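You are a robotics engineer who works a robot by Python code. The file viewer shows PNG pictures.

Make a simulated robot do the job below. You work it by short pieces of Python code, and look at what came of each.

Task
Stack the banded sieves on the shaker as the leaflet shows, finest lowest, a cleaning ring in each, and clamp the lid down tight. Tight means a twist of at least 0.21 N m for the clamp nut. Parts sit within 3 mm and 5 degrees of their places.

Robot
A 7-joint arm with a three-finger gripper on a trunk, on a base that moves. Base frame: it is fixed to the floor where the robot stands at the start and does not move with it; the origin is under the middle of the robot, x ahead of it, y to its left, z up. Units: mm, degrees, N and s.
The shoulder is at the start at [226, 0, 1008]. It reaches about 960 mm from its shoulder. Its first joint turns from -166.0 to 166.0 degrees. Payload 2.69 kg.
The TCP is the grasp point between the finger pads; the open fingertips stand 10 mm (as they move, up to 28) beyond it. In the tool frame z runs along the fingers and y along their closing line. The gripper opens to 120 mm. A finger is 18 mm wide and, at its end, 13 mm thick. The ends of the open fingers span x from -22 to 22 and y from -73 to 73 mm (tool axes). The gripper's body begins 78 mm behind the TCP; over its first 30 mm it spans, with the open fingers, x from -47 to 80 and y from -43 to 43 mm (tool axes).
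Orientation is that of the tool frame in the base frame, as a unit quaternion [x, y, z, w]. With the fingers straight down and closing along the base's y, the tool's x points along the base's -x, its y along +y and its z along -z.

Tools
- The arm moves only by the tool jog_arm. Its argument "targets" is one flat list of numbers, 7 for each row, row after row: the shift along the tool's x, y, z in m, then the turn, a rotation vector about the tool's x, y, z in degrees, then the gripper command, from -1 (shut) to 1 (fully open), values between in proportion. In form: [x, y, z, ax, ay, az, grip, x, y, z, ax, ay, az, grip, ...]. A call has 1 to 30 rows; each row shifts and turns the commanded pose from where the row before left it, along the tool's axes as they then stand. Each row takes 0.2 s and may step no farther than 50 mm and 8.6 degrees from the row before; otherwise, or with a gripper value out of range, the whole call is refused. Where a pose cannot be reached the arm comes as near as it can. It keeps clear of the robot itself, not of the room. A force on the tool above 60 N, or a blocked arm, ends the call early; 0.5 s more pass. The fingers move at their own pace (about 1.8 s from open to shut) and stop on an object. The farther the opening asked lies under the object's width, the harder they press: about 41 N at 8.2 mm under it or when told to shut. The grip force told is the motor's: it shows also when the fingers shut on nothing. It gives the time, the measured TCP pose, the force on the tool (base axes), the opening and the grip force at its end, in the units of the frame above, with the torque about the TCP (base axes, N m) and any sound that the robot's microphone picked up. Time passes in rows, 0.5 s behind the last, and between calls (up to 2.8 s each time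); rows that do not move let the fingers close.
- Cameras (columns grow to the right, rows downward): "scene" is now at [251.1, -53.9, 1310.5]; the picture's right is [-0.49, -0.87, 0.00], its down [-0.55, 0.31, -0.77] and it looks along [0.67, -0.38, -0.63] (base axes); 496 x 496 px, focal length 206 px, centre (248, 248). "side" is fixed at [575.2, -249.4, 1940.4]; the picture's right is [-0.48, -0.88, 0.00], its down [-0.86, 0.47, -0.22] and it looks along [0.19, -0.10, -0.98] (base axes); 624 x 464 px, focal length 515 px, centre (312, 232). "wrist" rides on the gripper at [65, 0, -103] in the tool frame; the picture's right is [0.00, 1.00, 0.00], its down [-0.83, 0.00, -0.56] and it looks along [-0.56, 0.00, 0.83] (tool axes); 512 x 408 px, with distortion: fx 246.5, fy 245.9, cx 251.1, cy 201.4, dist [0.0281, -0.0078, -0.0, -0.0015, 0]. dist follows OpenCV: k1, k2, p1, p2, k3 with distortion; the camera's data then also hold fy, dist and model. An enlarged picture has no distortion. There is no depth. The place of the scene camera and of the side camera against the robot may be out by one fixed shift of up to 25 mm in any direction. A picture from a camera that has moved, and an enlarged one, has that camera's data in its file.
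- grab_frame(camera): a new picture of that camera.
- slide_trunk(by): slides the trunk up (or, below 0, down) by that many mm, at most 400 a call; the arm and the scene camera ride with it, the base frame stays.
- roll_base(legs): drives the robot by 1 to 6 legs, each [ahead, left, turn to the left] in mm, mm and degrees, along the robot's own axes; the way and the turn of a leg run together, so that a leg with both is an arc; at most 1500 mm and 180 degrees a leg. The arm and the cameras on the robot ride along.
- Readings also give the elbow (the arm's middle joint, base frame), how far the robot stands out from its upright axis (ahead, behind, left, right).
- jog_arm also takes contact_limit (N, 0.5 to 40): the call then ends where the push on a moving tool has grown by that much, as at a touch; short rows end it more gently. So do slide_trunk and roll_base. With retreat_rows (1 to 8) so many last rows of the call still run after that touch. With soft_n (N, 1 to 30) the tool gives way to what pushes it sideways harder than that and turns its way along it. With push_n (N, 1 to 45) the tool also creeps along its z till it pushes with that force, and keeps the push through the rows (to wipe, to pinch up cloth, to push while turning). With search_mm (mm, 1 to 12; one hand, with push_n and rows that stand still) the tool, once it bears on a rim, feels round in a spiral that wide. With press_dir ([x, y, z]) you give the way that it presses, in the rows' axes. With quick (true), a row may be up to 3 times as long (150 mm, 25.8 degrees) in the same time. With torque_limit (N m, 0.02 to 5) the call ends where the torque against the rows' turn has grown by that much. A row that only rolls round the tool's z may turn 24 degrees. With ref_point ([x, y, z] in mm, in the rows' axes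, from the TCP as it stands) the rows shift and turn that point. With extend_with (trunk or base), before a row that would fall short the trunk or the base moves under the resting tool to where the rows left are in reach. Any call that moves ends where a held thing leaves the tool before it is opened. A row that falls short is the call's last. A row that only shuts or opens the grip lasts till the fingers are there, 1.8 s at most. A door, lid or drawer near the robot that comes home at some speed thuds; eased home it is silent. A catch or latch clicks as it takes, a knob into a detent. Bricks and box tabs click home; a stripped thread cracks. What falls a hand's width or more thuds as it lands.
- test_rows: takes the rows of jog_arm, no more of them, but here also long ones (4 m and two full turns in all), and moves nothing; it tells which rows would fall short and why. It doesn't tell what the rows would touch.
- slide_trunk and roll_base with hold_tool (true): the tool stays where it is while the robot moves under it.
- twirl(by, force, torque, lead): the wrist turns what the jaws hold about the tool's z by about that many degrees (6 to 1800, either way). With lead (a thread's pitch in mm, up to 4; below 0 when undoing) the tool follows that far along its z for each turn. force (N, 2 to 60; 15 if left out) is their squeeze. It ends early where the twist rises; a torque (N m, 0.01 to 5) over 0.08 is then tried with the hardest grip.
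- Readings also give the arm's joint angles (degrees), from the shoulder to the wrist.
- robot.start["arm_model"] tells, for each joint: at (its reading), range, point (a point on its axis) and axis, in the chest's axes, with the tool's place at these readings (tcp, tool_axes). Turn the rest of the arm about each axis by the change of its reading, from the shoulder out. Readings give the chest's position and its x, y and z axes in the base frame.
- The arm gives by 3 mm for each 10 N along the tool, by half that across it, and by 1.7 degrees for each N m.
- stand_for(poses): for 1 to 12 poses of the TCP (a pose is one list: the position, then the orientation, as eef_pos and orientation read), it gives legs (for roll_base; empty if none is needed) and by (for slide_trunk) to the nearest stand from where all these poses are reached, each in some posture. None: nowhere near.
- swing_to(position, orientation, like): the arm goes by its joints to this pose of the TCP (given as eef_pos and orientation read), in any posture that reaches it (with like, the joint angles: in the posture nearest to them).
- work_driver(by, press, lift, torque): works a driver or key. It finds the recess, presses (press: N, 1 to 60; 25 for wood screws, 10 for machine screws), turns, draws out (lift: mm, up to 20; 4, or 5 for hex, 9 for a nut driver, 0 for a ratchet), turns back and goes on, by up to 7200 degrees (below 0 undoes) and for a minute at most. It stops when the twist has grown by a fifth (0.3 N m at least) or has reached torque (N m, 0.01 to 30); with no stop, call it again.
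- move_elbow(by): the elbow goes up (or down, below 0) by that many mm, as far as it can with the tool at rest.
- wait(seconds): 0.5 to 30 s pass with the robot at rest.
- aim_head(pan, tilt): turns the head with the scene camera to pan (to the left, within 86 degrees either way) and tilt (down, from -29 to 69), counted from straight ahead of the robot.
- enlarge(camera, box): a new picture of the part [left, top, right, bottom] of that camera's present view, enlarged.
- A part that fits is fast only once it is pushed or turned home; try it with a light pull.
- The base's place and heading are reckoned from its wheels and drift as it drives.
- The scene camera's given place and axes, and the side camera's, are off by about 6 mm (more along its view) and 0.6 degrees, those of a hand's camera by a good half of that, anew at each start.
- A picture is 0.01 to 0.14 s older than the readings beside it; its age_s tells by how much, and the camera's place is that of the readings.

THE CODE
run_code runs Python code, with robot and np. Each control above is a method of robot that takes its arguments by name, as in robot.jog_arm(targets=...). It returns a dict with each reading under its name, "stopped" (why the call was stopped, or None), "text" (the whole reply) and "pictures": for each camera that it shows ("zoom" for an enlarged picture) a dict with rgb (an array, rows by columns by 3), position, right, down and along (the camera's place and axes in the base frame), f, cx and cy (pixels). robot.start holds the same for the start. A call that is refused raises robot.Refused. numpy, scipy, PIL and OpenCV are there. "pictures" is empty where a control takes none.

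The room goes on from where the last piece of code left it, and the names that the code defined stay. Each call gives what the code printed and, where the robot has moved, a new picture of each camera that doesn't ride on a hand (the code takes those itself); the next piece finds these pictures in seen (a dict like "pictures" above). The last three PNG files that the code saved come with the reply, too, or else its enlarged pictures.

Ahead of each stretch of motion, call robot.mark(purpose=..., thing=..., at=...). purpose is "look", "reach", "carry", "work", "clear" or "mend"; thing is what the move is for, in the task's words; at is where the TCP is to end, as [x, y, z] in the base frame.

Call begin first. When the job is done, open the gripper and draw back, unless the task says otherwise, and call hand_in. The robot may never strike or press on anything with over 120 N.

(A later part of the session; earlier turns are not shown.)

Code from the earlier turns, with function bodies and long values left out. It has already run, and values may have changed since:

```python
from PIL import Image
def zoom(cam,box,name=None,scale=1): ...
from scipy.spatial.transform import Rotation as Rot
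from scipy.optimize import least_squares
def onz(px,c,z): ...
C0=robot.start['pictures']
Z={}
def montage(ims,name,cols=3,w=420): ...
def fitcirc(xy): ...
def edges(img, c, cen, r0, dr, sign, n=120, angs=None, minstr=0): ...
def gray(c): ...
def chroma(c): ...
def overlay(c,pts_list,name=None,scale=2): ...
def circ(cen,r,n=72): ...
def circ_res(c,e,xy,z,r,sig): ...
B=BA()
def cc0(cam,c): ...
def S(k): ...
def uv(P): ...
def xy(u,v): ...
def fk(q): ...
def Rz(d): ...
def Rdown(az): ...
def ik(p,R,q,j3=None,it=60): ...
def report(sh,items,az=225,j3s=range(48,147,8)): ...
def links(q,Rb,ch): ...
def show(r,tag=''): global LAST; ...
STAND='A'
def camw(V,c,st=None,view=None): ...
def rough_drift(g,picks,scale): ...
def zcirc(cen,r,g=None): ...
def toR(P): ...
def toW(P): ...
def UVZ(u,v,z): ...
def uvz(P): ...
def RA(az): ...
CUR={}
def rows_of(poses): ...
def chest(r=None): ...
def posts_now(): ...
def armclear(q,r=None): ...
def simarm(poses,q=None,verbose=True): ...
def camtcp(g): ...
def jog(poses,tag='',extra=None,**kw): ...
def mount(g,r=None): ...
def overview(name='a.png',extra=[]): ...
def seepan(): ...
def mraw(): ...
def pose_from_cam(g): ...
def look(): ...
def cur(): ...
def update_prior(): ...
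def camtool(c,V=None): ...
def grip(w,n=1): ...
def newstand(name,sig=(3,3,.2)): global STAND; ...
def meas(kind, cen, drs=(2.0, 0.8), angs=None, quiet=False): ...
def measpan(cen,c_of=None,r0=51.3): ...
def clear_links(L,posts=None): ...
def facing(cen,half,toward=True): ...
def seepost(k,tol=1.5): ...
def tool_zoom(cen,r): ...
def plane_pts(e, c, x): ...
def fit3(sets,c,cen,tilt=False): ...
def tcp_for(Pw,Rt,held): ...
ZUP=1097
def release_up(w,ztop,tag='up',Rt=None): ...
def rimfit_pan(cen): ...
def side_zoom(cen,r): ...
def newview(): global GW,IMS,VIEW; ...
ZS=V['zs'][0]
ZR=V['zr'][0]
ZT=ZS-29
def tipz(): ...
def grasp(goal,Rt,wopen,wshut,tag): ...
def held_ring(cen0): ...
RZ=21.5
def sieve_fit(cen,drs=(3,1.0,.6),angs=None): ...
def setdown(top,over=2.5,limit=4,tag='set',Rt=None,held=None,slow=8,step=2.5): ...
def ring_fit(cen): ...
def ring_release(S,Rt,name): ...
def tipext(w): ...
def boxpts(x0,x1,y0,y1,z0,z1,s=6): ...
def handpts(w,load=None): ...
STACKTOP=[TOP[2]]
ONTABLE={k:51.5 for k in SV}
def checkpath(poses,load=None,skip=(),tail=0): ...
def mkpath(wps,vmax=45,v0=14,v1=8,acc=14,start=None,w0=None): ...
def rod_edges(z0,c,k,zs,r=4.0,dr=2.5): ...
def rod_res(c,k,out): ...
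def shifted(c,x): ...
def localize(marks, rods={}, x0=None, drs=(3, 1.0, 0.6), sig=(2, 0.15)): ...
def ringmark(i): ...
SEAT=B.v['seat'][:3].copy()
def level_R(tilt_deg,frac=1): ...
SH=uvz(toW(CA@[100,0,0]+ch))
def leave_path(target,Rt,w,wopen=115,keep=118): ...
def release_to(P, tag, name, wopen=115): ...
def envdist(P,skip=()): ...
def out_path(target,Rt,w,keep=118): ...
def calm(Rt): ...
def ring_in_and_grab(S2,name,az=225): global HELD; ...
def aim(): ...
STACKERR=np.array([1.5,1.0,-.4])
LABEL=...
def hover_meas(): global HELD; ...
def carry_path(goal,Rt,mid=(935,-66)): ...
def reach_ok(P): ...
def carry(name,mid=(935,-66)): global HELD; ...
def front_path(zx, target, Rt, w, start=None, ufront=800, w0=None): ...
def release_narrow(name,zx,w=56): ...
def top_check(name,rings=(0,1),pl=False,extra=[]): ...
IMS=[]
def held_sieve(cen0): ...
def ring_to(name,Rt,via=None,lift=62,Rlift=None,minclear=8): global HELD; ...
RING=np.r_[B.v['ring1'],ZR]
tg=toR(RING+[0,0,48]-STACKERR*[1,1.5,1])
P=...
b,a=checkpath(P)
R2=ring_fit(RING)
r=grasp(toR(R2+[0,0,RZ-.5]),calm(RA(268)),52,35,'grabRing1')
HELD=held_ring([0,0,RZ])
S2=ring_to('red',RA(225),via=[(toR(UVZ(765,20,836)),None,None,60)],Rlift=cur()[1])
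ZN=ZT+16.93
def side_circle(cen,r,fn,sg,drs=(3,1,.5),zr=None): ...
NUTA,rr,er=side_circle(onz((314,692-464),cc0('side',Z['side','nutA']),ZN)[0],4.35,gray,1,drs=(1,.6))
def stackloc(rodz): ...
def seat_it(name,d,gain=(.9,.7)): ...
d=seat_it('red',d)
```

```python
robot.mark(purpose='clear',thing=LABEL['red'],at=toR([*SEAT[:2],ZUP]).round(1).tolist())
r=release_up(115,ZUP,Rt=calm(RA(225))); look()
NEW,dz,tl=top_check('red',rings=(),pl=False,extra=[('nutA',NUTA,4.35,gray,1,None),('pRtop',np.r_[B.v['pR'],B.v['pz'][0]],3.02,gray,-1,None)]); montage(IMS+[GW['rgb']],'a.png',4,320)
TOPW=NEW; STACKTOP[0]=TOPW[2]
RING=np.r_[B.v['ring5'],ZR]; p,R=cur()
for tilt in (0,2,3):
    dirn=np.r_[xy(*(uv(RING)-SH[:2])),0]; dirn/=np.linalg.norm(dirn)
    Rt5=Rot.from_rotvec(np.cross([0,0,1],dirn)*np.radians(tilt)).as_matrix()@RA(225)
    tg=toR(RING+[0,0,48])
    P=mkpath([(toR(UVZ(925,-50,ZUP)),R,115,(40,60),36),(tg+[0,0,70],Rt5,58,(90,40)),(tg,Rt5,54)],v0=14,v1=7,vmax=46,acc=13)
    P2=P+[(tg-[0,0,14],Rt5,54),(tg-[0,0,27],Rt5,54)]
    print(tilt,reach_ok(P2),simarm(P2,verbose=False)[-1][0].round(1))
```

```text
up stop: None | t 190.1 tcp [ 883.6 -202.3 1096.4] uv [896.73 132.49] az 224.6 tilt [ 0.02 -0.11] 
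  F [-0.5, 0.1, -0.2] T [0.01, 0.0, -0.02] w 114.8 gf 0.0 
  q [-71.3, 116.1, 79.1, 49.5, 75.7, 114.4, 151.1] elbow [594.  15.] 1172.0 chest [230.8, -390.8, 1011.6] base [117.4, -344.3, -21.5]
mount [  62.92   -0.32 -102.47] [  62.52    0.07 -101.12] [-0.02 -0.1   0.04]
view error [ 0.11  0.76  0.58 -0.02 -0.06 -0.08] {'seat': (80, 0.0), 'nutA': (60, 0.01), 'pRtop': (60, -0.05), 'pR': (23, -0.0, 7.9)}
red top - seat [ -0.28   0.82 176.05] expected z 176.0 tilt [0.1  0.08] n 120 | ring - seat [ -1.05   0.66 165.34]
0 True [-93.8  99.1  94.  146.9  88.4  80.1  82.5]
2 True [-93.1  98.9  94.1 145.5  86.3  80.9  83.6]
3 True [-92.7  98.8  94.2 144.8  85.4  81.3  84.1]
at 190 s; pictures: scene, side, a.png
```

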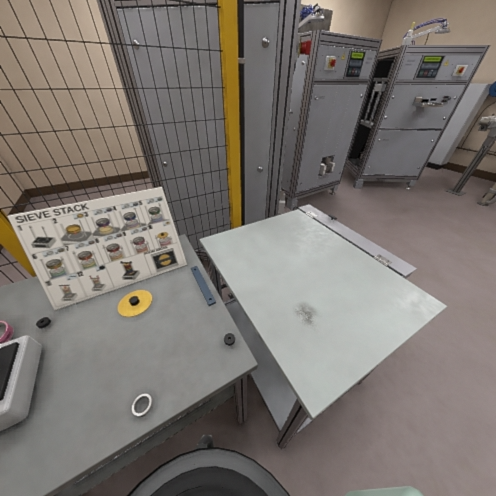

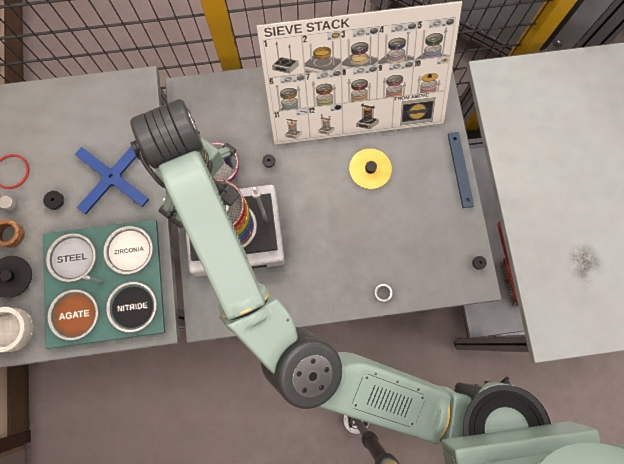

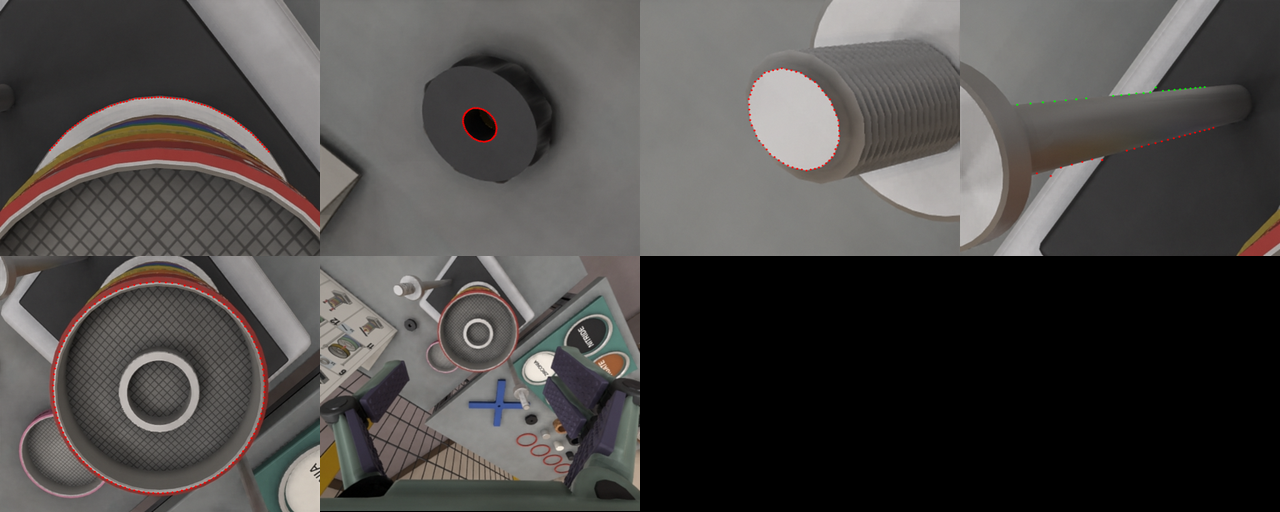

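```python
import inspect
print(ONTABLE, STACKTOP, LABEL, HELD, TOPW, STACKERR)
z=zoom('side',[120,20,520,330]); Image.fromarray(z['rgb']).resize((1248,928),Image.LANCZOS).save('a.png')
g=robot.grab_frame(camera='wrist')['pictures']['wrist']; Image.fromarray(g['rgb']).resize((1024,816),Image.LANCZOS).save('b.png')
g=robot.grab_frame(camera='side')['pictures']['side']; Image.fromarray(g['rgb']).resize((1248,928),Image.LANCZOS).save('c.png')
```

```text
{'pink': 51.5} [np.float64(996.7839465811246)] {'purple': 'purple 32 um sieve', 'blue': 'blue 45 um sieve', 'green': 'green 63 um sieve', 'yellow': 'yellow 90 um sieve', 'orange': 'orange 125 um sieve', 'red': 'red 200 um sieve', 'pink': 'pink 315 um sieve'} [-0.91 -0.06 -2.61] [ 894.8  -206.97  996.78] [ 1.5  1.  -0.4]
at 190 s; pictures: a.png, b.png, c.png
```

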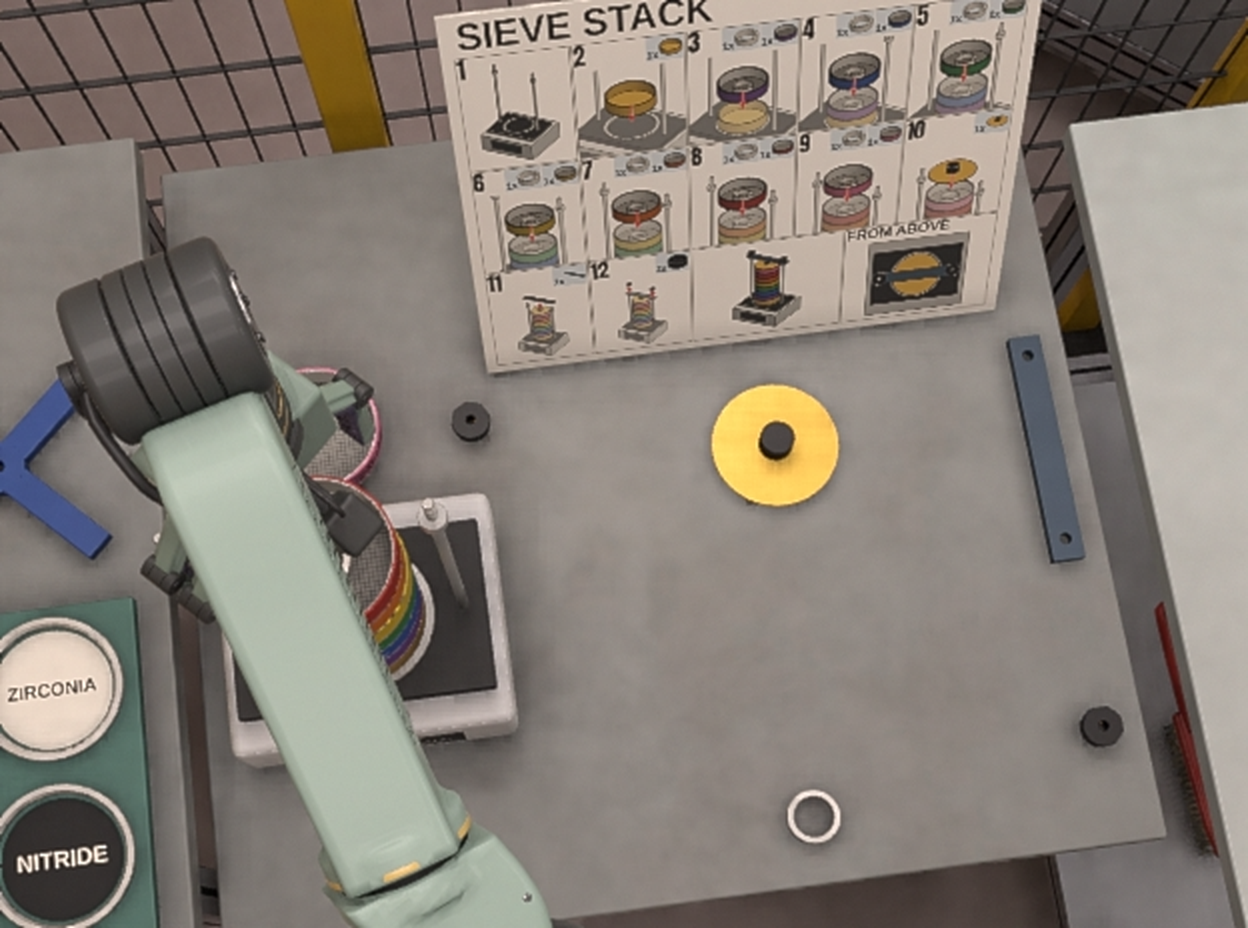

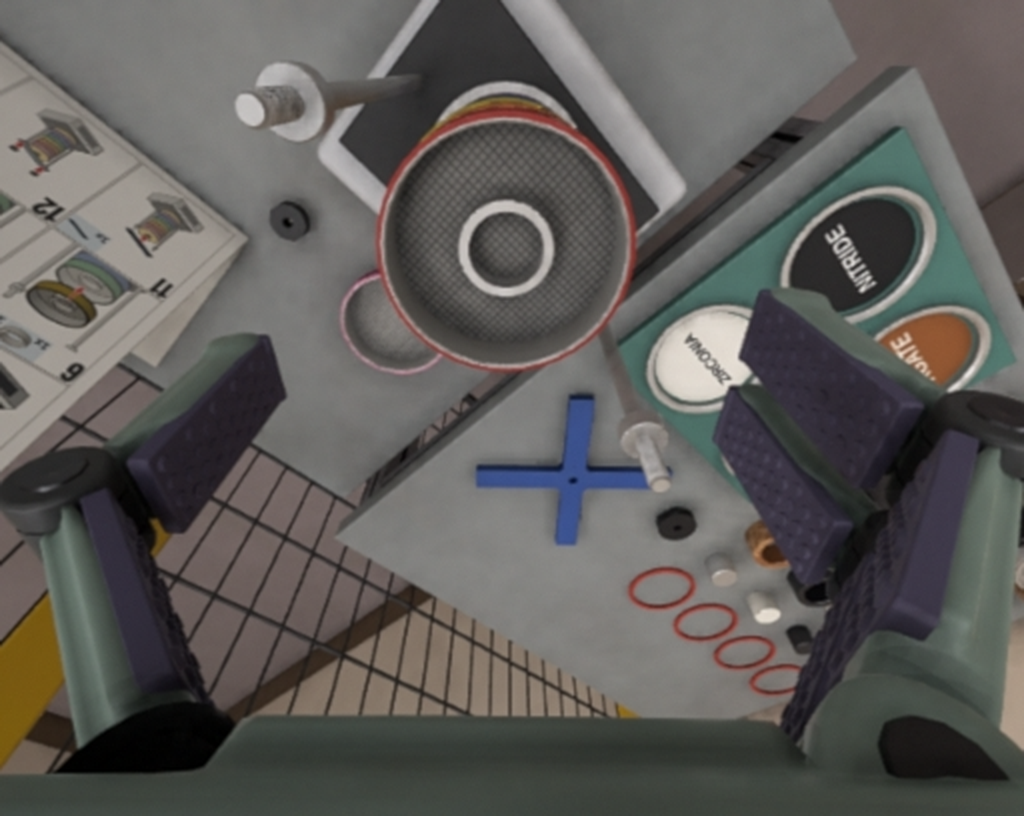

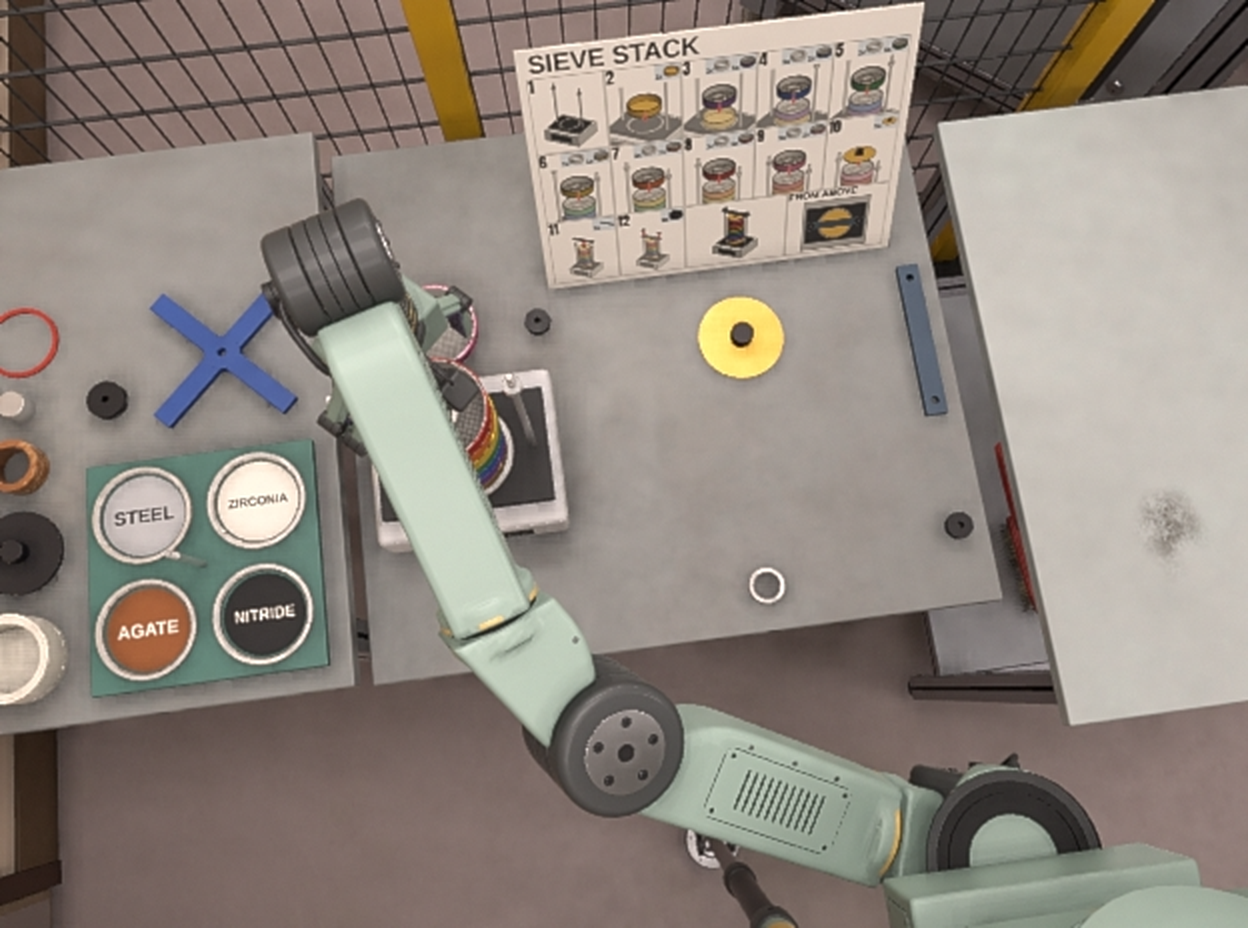

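```python
RING=np.r_[B.v['ring5'],ZR]
sh=np.array([471,-284.]); dv=uv(RING)-sh; dv/=np.linalg.norm(dv)
dw=toR(UVZ(*(uv(RING)+dv*100),0))-toR(UVZ(*uv(RING),0)); dw/=np.linalg.norm(dw)
Rt5=Rot.from_rotvec(np.cross([0,0,1],dw)*np.radians(2)).as_matrix()@RA(225)
print('tool z',Rt5[:,2],'dir',dw)
p,R=cur(); tg=toR(RING)-Rt5[:,2]*48
P=mkpath([(toR(UVZ(925,-50,ZUP)),R,115,(40,60),36),(tg+[0,0,70],Rt5,58,(90,40)),(tg,Rt5,54)],v0=14,v1=7,vmax=46,acc=13)
b,a=checkpath(P); print(reach_ok(P)); o=simarm(P,verbose=False); print(o[-1])
P2=P+[(tg+Rt5[:,2]*27,Rt5,54)]; print(reach_ok(P2), simarm(P2,verbose=False)[-1])
```

```text
tool z [-0.03  0.   -1.  ] dir [ 1.   -0.02  0.  ]
clear {'post': (21, 4)} arm 191 rows 17
True
(array([-93.75, 100.51,  88.82, 145.13,  81.07,  82.7 ,  84.47]), array([ 481.6 ,   69.54, 1077.92]), np.float64(235.74082892612884))
True (array([-93.  ,  98.97,  94.13, 145.41,  86.32,  80.89,  83.59]), array([ 486.07,   71.52, 1065.2 ]), np.float64(235.15404425088022))
at 190 s; pictures: scene, side
```

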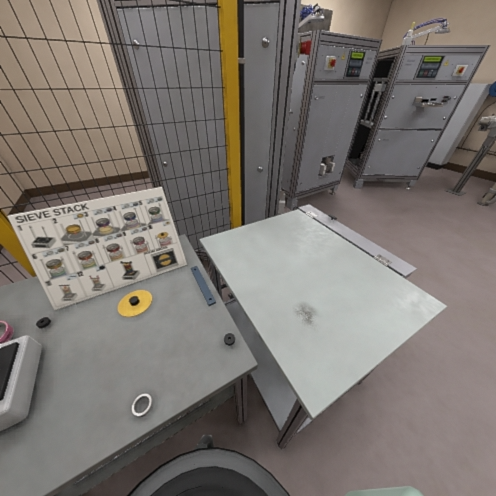

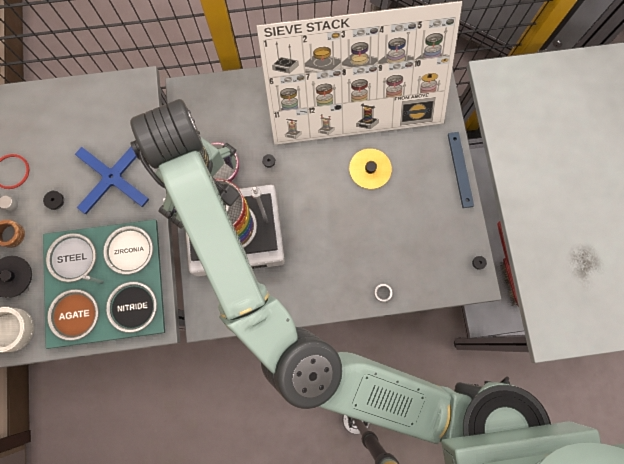

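```python
robot.mark(purpose='reach',thing='cleaning ring',at=toR(RING+[0,0,21]).round(1).tolist())
r=jog(P,'toRing5',extra=grip(54)); look(); Rg=ring_fit(RING); print('ring off',Rg-RING)
p,R=cur(); print('ring in tool',R.T@(toR(Rg)-p)); overview('a.png')
```

```text
toRing5 stop: None | t 193.9 tcp [ 596.5 -432.6  795.5] uv [ 712.9  -186.37] az 224.6 tilt [-1.95 -0.17] 
  F [-0.3, 0.9, 1.1] T [0.02, -0.01, 0.02] w 54.2 gf 0.1 
  q [-93.8, 100.8, 89.2, 145.5, 81.2, 82.0, 84.2] elbow [472.  76.] 1079.0 chest [230.5, -389.1, 1012.0] base [117.4, -344.3, -21.5]
  err [-1.2 -0.8 -1.8] [-0.21 -0.04  0.13] rows 18 armclear 237
  >> joints allow a turn about the tool's z of: [90.0, -130.0]
mount [  64.43   -0.01 -103.47] [  63.93   -1.64 -102.9 ] [-0.   -0.16  0.01]
ring off [ 0.53 -2.04  0.82]
ring in tool [-1.79 -1.62 46.34]
at 194 s; pictures: scene, side, a.png
```

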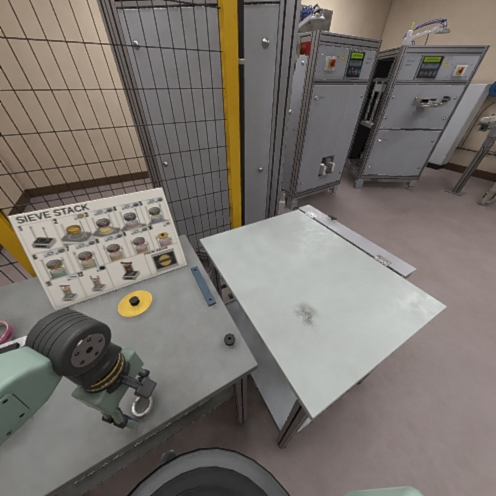

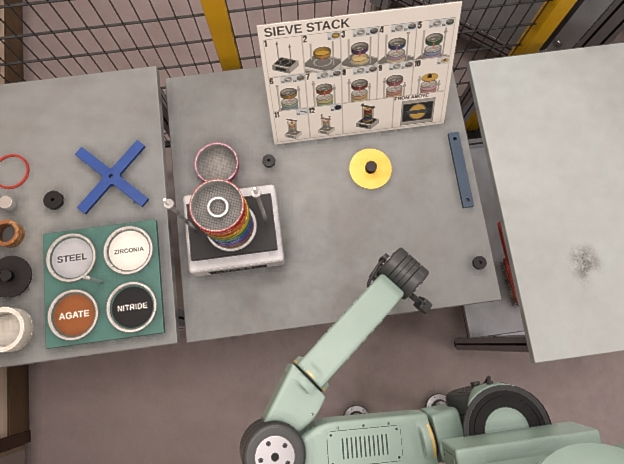

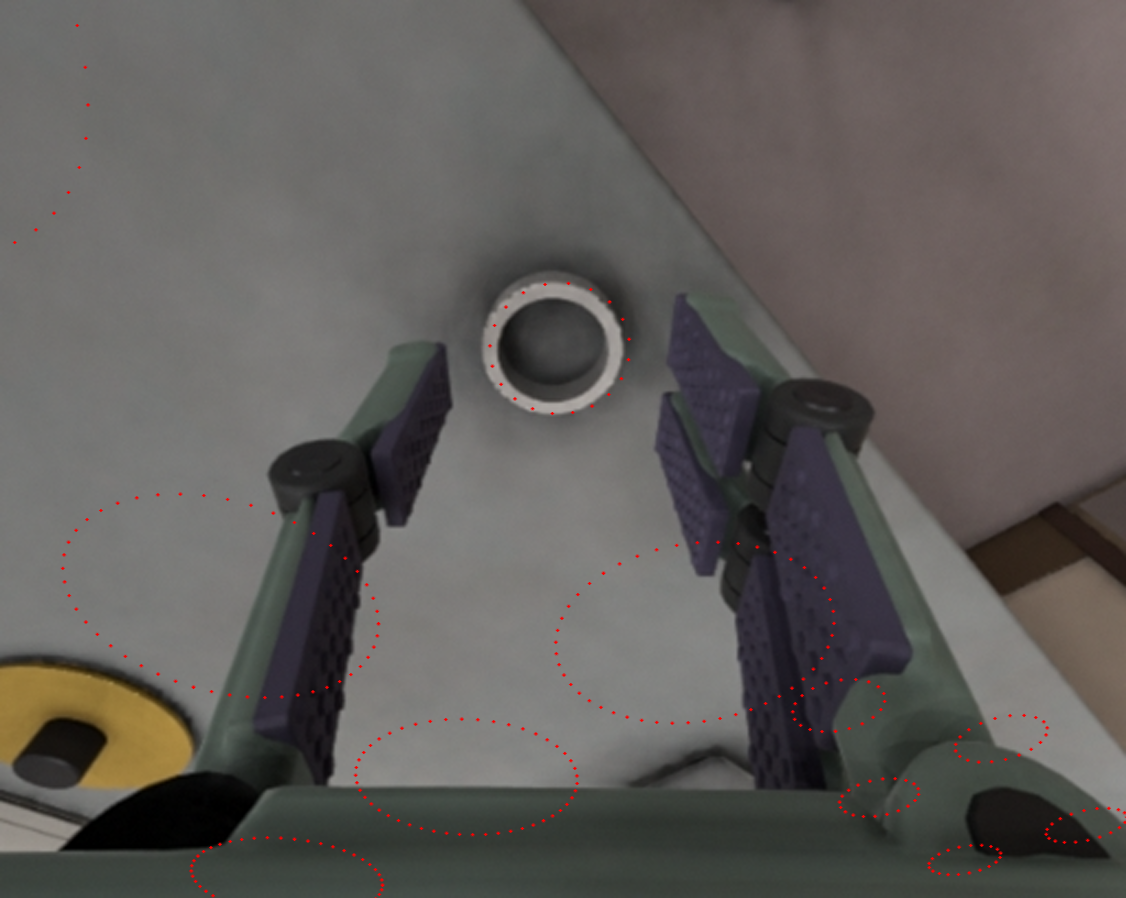

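```python
goal=toR(Rg)-Rt5[:,2]*21.3
r=grasp(goal,calm(Rt5),52,35,'grabRing5'); HELD=held_ring([0,0,21.3]); montage(IMS+[GW['rgb']],'a.png',2,512)
print('pink',side_circle(np.r_[B.v['pink'],ZS],49.85,chroma,1), B.v['pink'])
```

```text
grabRing5 stop: None | t 195.8 tcp [ 597.5 -434.3  772.4] uv [ 714.45 -187.59] az 224.6 tilt [-2.27  0.23] 
  F [0.3, 0.4, 0.6] T [0.04, 0.0, 0.03] w 38.8 gf 13.9 
  q [-92.1, 99.5, 94.2, 145.0, 85.8, 80.6, 83.1] elbow [479.  77.] 1069.3 chest [230.5, -389.1, 1012.0] base [117.4, -344.3, -21.5]
  err [ 0.2 -0.5  1. ] [0.32 0.27 0.02] rows 6 armclear 233
  >> mean force: [0.06, -0.05, -0.13]
  >> joints allow a turn about the tool's z of: [90.0, -250.0]
mount [  62.61    0.98 -101.88] [  63.49   -0.24 -102.94] [-0.04 -0.23  0.  ]
cam-tcp err [0.73 0.71 0.31]
ring in hand [ 0.72 -0.18 20.32] 0.144 tilt [2.04 0.85]
pink (array([1063.77, -245.26,  766.45]), np.float64(49.6978230649907), np.float64(0.02833456384041)) [1063.73 -245.22]
at 196 s; pictures: scene, side, a.png
```

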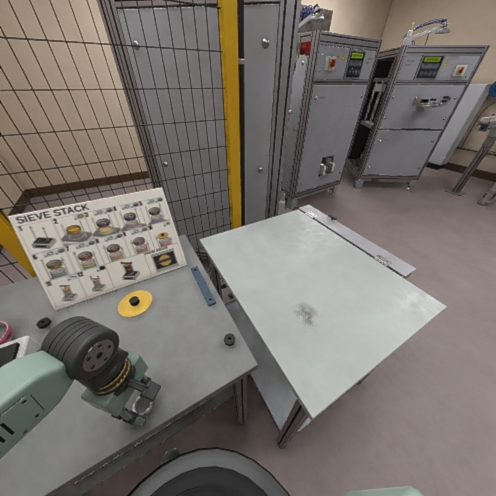

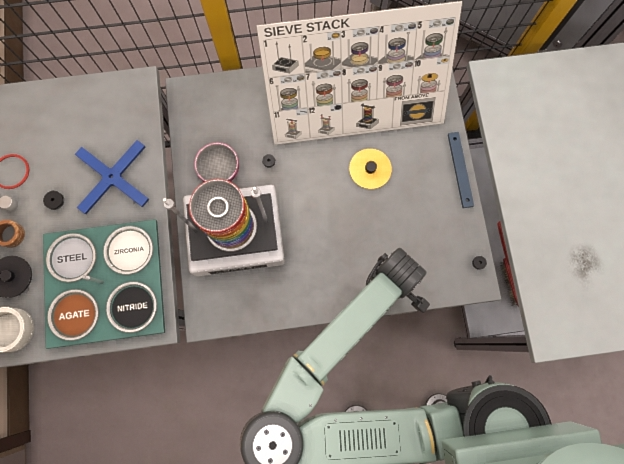

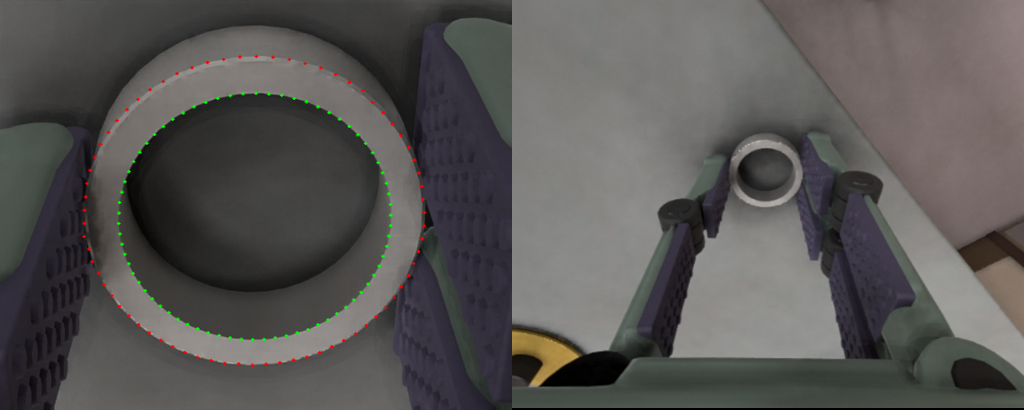

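```python
pk=uv(B.v['pink']); st=uv(SEAT); print(pk,st,uv(NUTA))
for sh in [(578,190),(578,230),(578,270),(578,310),(600,310),(600,350)]:
    print('== shoulder',sh)
    report((*sh,1011),[('pink',np.r_[pk,764])],az=200,j3s=range(56,130,8))
    report((*sh,1011),[('nutA',np.r_[uv(NUTA),770])],az=200,j3s=range(56,130,8))
    report((*sh,1011),[('stack',np.r_[st,1019]),('high',np.r_[st,1110])],az=225,j3s=range(56,130,8))
```

```text
[1080.14  157.94] [909.41 131.54] [1075.68   34.15]
== shoulder (578, 190)
pink 503 72:z879/c-28 80:z927/c-31 88:z983/c1 96:z1041/c57 104:z1095/c53 112:z1141/c49 120:z1177/c45 | j7 [109, 112] j4 [103]
nutA 522 72:z893/c12 80:z939/c21 88:z991/c27 96:z1045/c26 104:z1095/c25 112:z1138/c24 120:z1172/c33 | j7 [96, 100] j4 [98]
stack 337 56:z1112/c104 64:z1217/c145 | j7 [57, 70] j4 [121]
high 337  | j7 [] j4 []
== shoulder (578, 230)
pink 507 72:z881/c-54 80:z928/c-31 88:z983/c15 96:z1040/c65 104:z1093/c63 112:z1139/c59 120:z1175/c54 | j7 [104, 108] j4 [102]
nutA 535 72:z899/c22 80:z943/c20 88:z992/c37 96:z1043/c36 104:z1090/c34 112:z1131/c32 120:z1165/c36 128:z1191/c45 | j7 [93, 102] j4 [95]
stack 346 56:z1103/c98 64:z1199/c138 | j7 [50, 61] j4 [119]
high 346 56:z1218/c195 | j7 [62, 62] j4 [107]
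== shoulder (578, 270)
pink 514 72:z884/c-51 80:z931/c-22 88:z984/c24 96:z1039/c70 104:z1091/c72 112:z1135/c67 120:z1171/c63 | j7 [101, 104] j4 [100]
nutA 551 64:z871/c20 72:z906/c13 80:z948/c18 88:z993/c44 96:z1040/c44 104:z1085/c41 112:z1124/c38 120:z1156/c38 128:z1182/c44 | j7 [94, 99] j4 [92]
stack 359 56:z1092/c92 64:z1179/c130 | j7 [44, 54] j4 [117]
high 359 56:z1201/c169 | j7 [54, 54] j4 [105]
== shoulder (578, 310)
pink 525 72:z889/c-42 80:z934/c-12 88:z985/c28 96:z1038/c68 104:z1088/c79 112:z1131/c74 120:z1166/c69 128:z1193/c64 | j7 [97, 105] j4 [98]
nutA 569 64:z881/c13 72:z914/c4 80:z953/c15 88:z995/c42 96:z1038/c49 104:z1079/c45 112:z1115/c42 120:z1146/c40 128:z1171/c42 | j7 [92, 97] j4 [87]
stack 376 64:z1158/c121 | j7 [47, 47] j4 [114]
high 376 56:z1184/c148 | j7 [48, 48] j4 [102]
== shoulder (600, 310)
pink 504 72:z879/c-46 80:z927/c-16 88:z983/c26 96:z1040/c68 104:z1095/c85 112:z1140/c80 120:z1177/c76 | j7 [95, 98] j4 [102]
nutA 550 64:z871/c13 72:z906/c4 80:z947/c15 88:z993/c42 96:z1040/c63 104:z1085/c59 112:z1124/c56 120:z1157/c53 128:z1182/c55 | j7 [89, 94] j4 [92]
stack 357 56:z1094/c85 64:z1181/c130 | j7 [37, 47] j4 [117]
high 357 56:z1203/c150 | j7 [47, 47] j4 [106]
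== shoulder (600, 350)
pink 517 72:z885/c-34 80:z932/c-3 88:z984/c32 96:z1039/c67 104:z1090/c91 112:z1134/c86 120:z1170/c81 | j7 [92, 95] j4 [99]
nutA 571 64:z882/c-3 72:z915/c-5 80:z953/c11 88:z995/c38 96:z1037/c66 104:z1078/c62 112:z1114/c59 120:z1145/c54 128:z1169/c53 | j7 [88, 93] j4 [86]
stack 379 64:z1156/c121 | j7 [40, 40] j4 [114]
high 379 56:z1182/c131 | j7 [41, 41] j4 [102]
at 196 s; pictures: none, as the robot has not moved
```

```python
def sim_at(poses_uv,sh,q):
    # poses in table axes: (pos uvz, az); shoulder sh, heading 0
    out=[]; ch=np.array(sh,float)-[100,0,0]; q=np.array(q,float)
    for p,az in poses_uv:
        R=Rdown(az); q,ok=ik(np.array(p)-ch,R,q)
        if q[1]>123 or q[5]>114.5:
            best=None
            for d in np.arange(-8,8.1,1):
                q2,ok=ik(np.array(p)-ch,R,q,j3=q[2]+d); v=max(q2[1]-123,q2[5]-114.5,0)*10+abs(d)*.1
                if ok and(best is None or v<best[0]): best=(v,q2)
            if best: q=best[1]
        out.append((np.round(p),q.round(0),(fk(q)[2][3]+ch).round(0),round(clear_links(links(q,np.eye(3),ch)))))
    return out,q
def line(a,b,az0,az1,n): return [(np.array(a)+(np.array(b)-np.array(a))*t,az0+(az1-az0)*t) for t in np.linspace(0,1,n+1)[1:]]
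p,R=cur()
for shL,zt in [((578,260),1040),((578,260),1090),((590,290),1040)]:
    d=np.array(shL)-[471,-284]; hov=np.array([1050,175]); tgt=np.r_[hov-d,zt]
    P=mkpath([(p+[0,0,70],None,None,60),(toR(UVZ(*tgt)),RA(205),None)],v0=10,v1=10,acc=12)
    o=simarm(P,verbose=False); q=o[-1][0]; print('== L',shL,'lift to',tgt,'q',q.round(0),'elbow',o[-1][1].round(0),reach_ok(P))
    print(' sweep',min(round(clear_links(links(q,np.eye(3),np.r_[np.array([371,-284])+d*t,1011]))) for t in np.linspace(0,1,40)))
    seq=line(np.r_[hov,zt],np.r_[pk,860],205,200,5)+line(np.r_[pk,860],np.r_[pk,764],200,200,3)+line(np.r_[pk,764],np.r_[pk[0]-10,pk[1],1040],200,212,7)+line(np.r_[pk[0]-10,pk[1],1040],np.r_[st,1040],212,225,5)+line(np.r_[st,1040],np.r_[st,1019],225,225,1)+line(np.r_[st,1019],np.r_[st,1125],225,225,3)
    o,q=sim_at(seq,(*shL,1011),q)
    for x in o[1::2]: print('  ',*x)
```

```text
== L (578, 260) lift to [ 943 -369 1040] q [-43. 119.  77.  93.  60. 100.  99.] elbow [ 720.  -96. 1193.] True
 sweep 101
   [1062.  168.  968.] [-42. 114.  82.  97.  65.  94.  99.] [ 844.  454. 1161.] 120
   [1074.  161.  896.] [-40. 109.  88.  99.  71.  89. 100.] [ 861.  453. 1128.] 88
   [1080.  158.  828.] [-39. 104.  94. 100.  77.  84. 100.] [ 872.  452. 1095.] 75
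   [1080.  158.  764.] [-38.  99. 100. 101.  82.  79.  99.] [ 880.  452. 1064.] 73
   [1077.  158.  843.] [-39. 105.  93. 101.  75.  84.  96.] [ 869.  453. 1104.] 75
   [1074.  158.  922.] [-40. 111.  87.  98.  69.  90.  95.] [ 858.  448. 1142.] 98
   [1072.  158. 1001.] [-39. 117.  81.  92.  63.  97.  94.] [ 847.  435. 1177.] 138
   [1038.  153. 1040.] [-42. 121.  77.  94.  58.  99.  87.] [ 828.  438. 1202.] 158
   [ 974.  142. 1040.] [-47. 122.  71. 106.  54.  97.  73.] [ 808.  457. 1209.] 154
   [ 909.  132. 1040.] [-50. 122.  64. 116.  50.  96.  60.] [ 794.  469. 1213.] 156
   [ 909.  132. 1054.] [-50. 122.  63. 114.  49.  98.  60.] [ 792.  466. 1217.] 168
   [ 909.  132. 1125.] [-46. 123.  56. 104.  48. 109.  59.] [ 804.  448. 1221.] 186
== L (578, 260) lift to [ 943 -369 1090] q [-42. 123.  75.  86.  57. 105. 102.] elbow [ 714. -111. 1215.] True
 sweep 118
   [1062.  168.  998.] [-42. 116.  80.  94.  63.  97. 101.] [ 840.  448. 1176.] 138
   [1074.  161.  906.] [-40. 110.  88.  99.  70.  89. 100.] [ 859.  452. 1135.] 92
   [1080.  158.  828.] [-39. 104.  94. 100.  77.  83. 100.] [ 872.  452. 1098.] 75
   [1080.  158.  764.] [-38. 100. 100. 101.  82.  78.  99.] [ 880.  451. 1067.] 72
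   [1077.  158.  843.] [-39. 106.  93. 101.  75.  84.  96.] [ 869.  452. 1107.] 75
   [1074.  158.  922.] [-40. 111.  87.  98.  68.  90.  95.] [ 857.  447. 1144.] 98
   [1072.  158. 1001.] [-39. 117.  82.  92.  62.  96.  94.] [ 846.  435. 1180.] 139
   [1038.  153. 1040.] [-42. 121.  78.  94.  58.  98.  87.] [ 827.  438. 1204.] 159
   [ 974.  142. 1040.] [-47. 122.  71. 106.  54.  97.  74.] [ 806.  456. 1212.] 155
   [ 909.  132. 1040.] [-51. 123.  64. 116.  50.  96.  60.] [ 790.  468. 1218.] 158
   [ 909.  132. 1054.] [-49. 121.  62. 114.  50.  99.  59.] [ 798.  466. 1210.] 165
   [ 909.  132. 1125.] [-45. 121.  56. 104.  48. 110.  58.] [ 810.  448. 1216.] 182
== L (590, 290) lift to [ 931 -399 1040] q [-40. 120.  77.  94.  59.  99.  95.] elbow [ 727. -111. 1198.] True
 sweep 95
   [1062.  168.  968.] [-39. 115.  82.  98.  64.  93.  95.] [ 863.  468. 1167.] 127
   [1074.  161.  896.] [-37. 110.  89. 100.  70.  88.  96.] [ 881.  467. 1133.] 96
   [1080.  158.  828.] [-36. 105.  95. 101.  76.  83.  96.] [ 893.  465. 1101.] 84
   [1080.  158.  764.] [-35. 100. 100. 102.  82.  78.  95.] [ 901.  464. 1070.] 81
   [1077.  158.  843.] [-36. 106.  93. 102.  75.  83.  92.] [ 890.  466. 1110.] 84
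   [1074.  158.  922.] [-37. 112.  87.  99.  68.  89.  91.] [ 878.  461. 1147.] 106
   [1072.  158. 1001.] [-36. 118.  82.  93.  62.  96.  90.] [ 865.  450. 1182.] 146
   [1038.  153. 1040.] [-39. 122.  77.  95.  57.  98.  83.] [ 847.  452. 1207.] 164
   [ 974.  142. 1040.] [-43. 123.  71. 106.  53.  96.  70.] [ 828.  468. 1216.] 158
   [ 909.  132. 1040.] [-44. 121.  64. 116.  51.  97.  54.] [ 826.  478. 1211.] 155
   [ 909.  132. 1054.] [-44. 122.  63. 114.  50.  98.  55.] [ 824.  475. 1216.] 166
   [ 909.  132. 1125.] [-40. 122.  56. 104.  48. 109.  54.] [ 834.  456. 1220.] 170
at 196 s; pictures: scene, side
```

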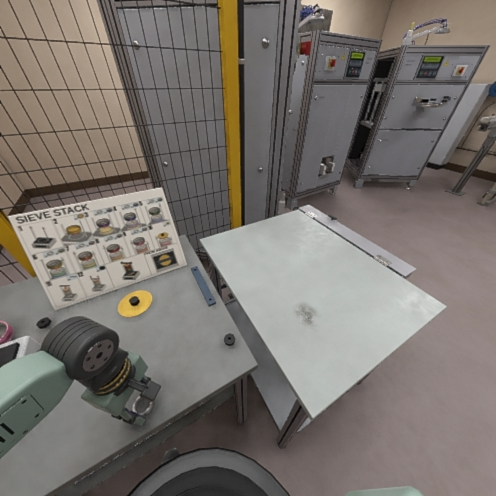

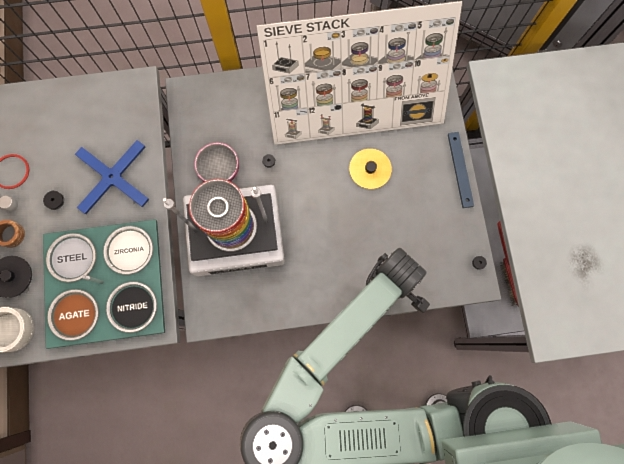

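```python
p,R=cur(); RINGT=np.array([2.04,.85])
shL=np.array([572,222.]); sh0=uv(toW(np.array(LAST['chest position'])+np.array(LAST['chest axes'][0])*100)); d=shL-sh0; print(sh0,d)
# orientation that keeps the ring level: the grasp's tilt, turned to az 202
Rlev=Rz(202-225)@Rt5
tgt=np.r_[np.array([1054,166])-d,1030]
P=mkpath([(p+[0,0,70],None,None,60),(toR(UVZ(*tgt)),Rlev,None)],v0=10,v1=12,acc=12)
b,a=checkpath(P,'ring'); assert reach_ok(P) and a>40
q=simarm(P,verbose=False)[-1][0]; print(' sweep',min(round(clear_links(links(q,np.eye(3),np.r_[sh0-[100,0]+d*t,1011]))) for t in np.linspace(0,1,40)))
hd=LAST['robot x, y, heading'][2]+B.v['drift'+STAND][2]+21.3; leg=Rz(-hd)[:2,:2]@d; print(hd,leg)
robot.mark(purpose='carry',thing='cleaning ring',at=toR(np.r_[B.v['pink'],ZS+10]).round(1).tolist())
r=jog(P,'liftRing5')
assert r['stopped'] is None and 37<r['width']<41
r=show(robot.roll_base(legs=[[float(leg[0]),float(leg[1]),0]]),'rollL'); print(r['text'][-300:])
newstand('L',sig=(8,8,.5)); look(); overview('a.png',extra=[circ(NUTA,15,16),circ(TOPW,50,40)])
```

```text
[ 470.02 -284.42] [101.98 506.42]
clear {} arm 186 rows 13
 sweep 96
0.31356406509145884 [104.75 505.86]
liftRing5 stop: None | t 198.8 tcp [ 747.8 -657.1 1032.7] uv [ 935.41 -340.58] az 201.2 tilt [-1.83  0.8 ] 
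  F [0.0, -0.6, 0.0] T [-0.01, 0.02, 0.0] w 38.8 gf 14.2 
  q [-44.9, 117.2, 77.0, 91.4, 60.4, 102.2, 106.0] elbow [706. -83.] 1184.9 chest [230.7, -390.2, 1012.4] base [117.4, -344.3, -21.5]
  err [-2.3 -0.1  2.7] [-0.03  0.01 -0.3 ] rows 13 armclear 190
  >> joints allow a turn about the tool's z of: [70.0, -280.0]
rollL stop: None | t 203.4 tcp [1030.4 -233.7 1030.7] uv [1044.91  156.56] az 201.2 tilt [-1.6   0.92] 
  F [-0.1, -0.7, -0.3] T [0.0, 0.01, -0.01] w 38.8 gf 13.7 
  q [-45.1, 117.2, 76.9, 91.6, 60.4, 102.1, 105.9] elbow [816. 419.] 1182.3 chest [513.7, 32.5, 1011.2] base [394.3, 79.6, -21.2]
0, 93.9, 1182.3]
trunk travel left (down, up): [-588.0, 25.0]
robot x, y, heading: [394.3, 79.6, -21.2]
stands out: [764.0, 306.0, 306.0, 306.0]
chest position: [513.7, 32.5, 1011.2]
chest axes: [[0.9305, -0.3662, 0.0], [0.3662, 0.9305, 0.0003], [-0.0001, -0.0003, 1.0]]
head pan, tilt: [-29.6, 39.4]
mount [  63.03    1.15 -103.77] [  63.24    0.78 -102.43] [-0.25 -0.27  0.06]
at 203 s; pictures: scene, side, a.png
```

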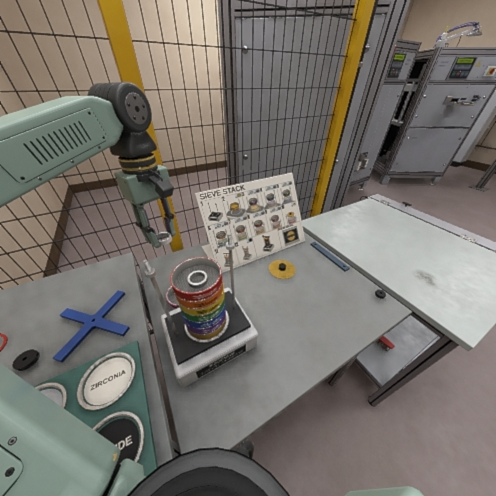

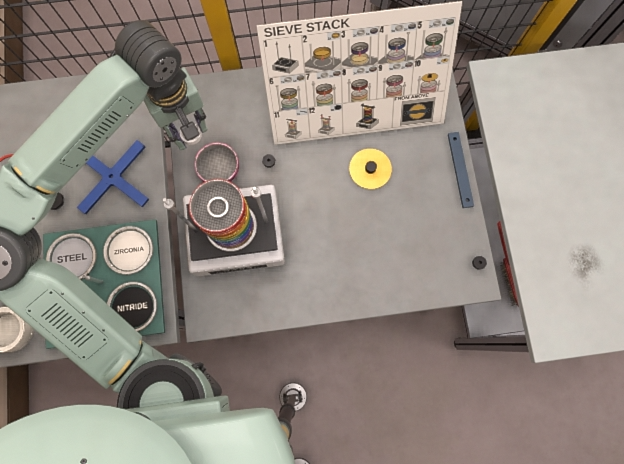

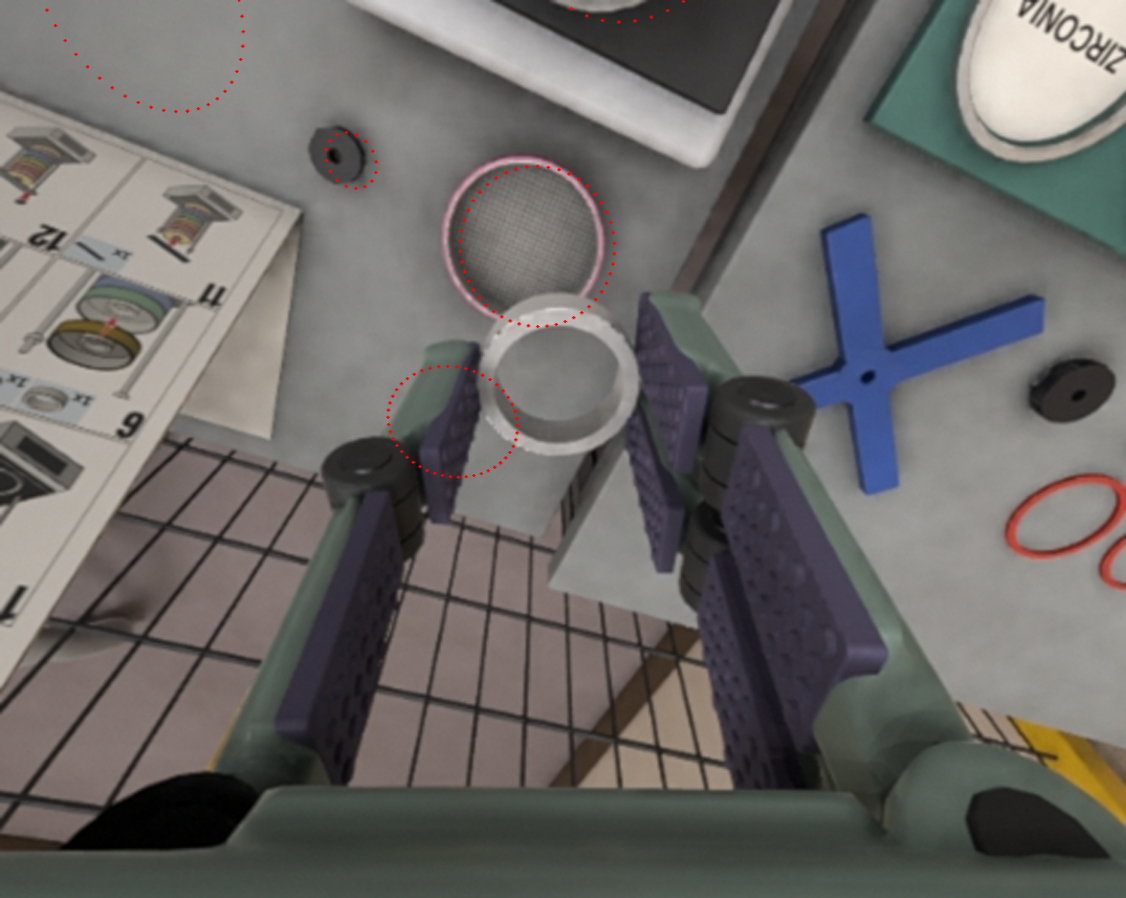

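```python
PK=np.r_[B.v['pink'],ZS]
def fix_drift(marks,sigh=.4,drs=(3,1.2,.6)):
    # marks as for localize; refits this stand's drift (x,y,heading) to the present wrist view
    d0=B.v['drift'+STAND].copy(); zs={m[0]:zcirc(m[1],max(m[2]+3,12)) for m in marks}
    for dr in drs:
        E={}
        for nm,cen,r,fn,sg,angs in marks:
            e,st=edges(fn(zs[nm]),camw(B.v,zs[nm]),cen,r,dr,sg,n=60,angs=angs)
            if len(e)>5: E[nm]=e[st>.3*np.percentile(st,70)]
        def f(d,parts=False):
            V=dict(B.v); V['drift'+STAND]=d
            r={nm:circ_res(camw(V,zs[nm]),E[nm],cen[:2],cen[2],rr,.15*np.sqrt(len(E[nm])/6)) for nm,cen,rr,_,_,_ in marks if nm in E}
            return r if parts else np.concatenate(list(r.values())+[[(d[2]-HD0[0])/sigh]])
        B.v['drift'+STAND]=least_squares(f,B.v['drift'+STAND],loss='cauchy',f_scale=.6).x
    print('drift',d0.round(2),'->',B.v['drift'+STAND].round(2),{k:(len(v),round(float(np.median(np.abs(v))),2)) for k,v in f(B.v['drift'+STAND],True).items()})
    for nm in E: IMS.append(overlay(zs[nm],[E[nm]],scale=1))
HD0=[B.v['driftL'][2]]; print(B.v['driftL'])
rough_drift(GW,[(PK,(524,239)),(NUTA,(334,156))],2.2)
fix_drift([('pink',PK,49.85,chroma,1,facing(PK,130)),('nutA',NUTA,4.35,gray,1,None)])
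HELD=held_ring(HELD); overview('a.png',extra=[circ(NUTA,15,16),circ(TOPW,50,40)]); montage(IMS,'b.png',3,400)
print(uvz(toW(cur()[0])), uv(toW(np.array(LAST['chest position'])+np.array(LAST['chest axes'][0])*100)))
```

```text
[ 6.59 -9.2   0.51]
[31.05 29.98 -2.24] [ 0.42  0.14 -0.39 -0.06]
drift [31.05 29.98 -2.24] -> [10.4   2.03  0.35] {'pink': (75, 0.18), 'nutA': (60, 0.1)}
ring in hand [ 0.74 -0.13 20.28] 0.126 tilt [2.11 0.66]
[1054.45  167.37 1031.88] [575.75 223.62]
at 203 s; pictures: a.png, b.png
```

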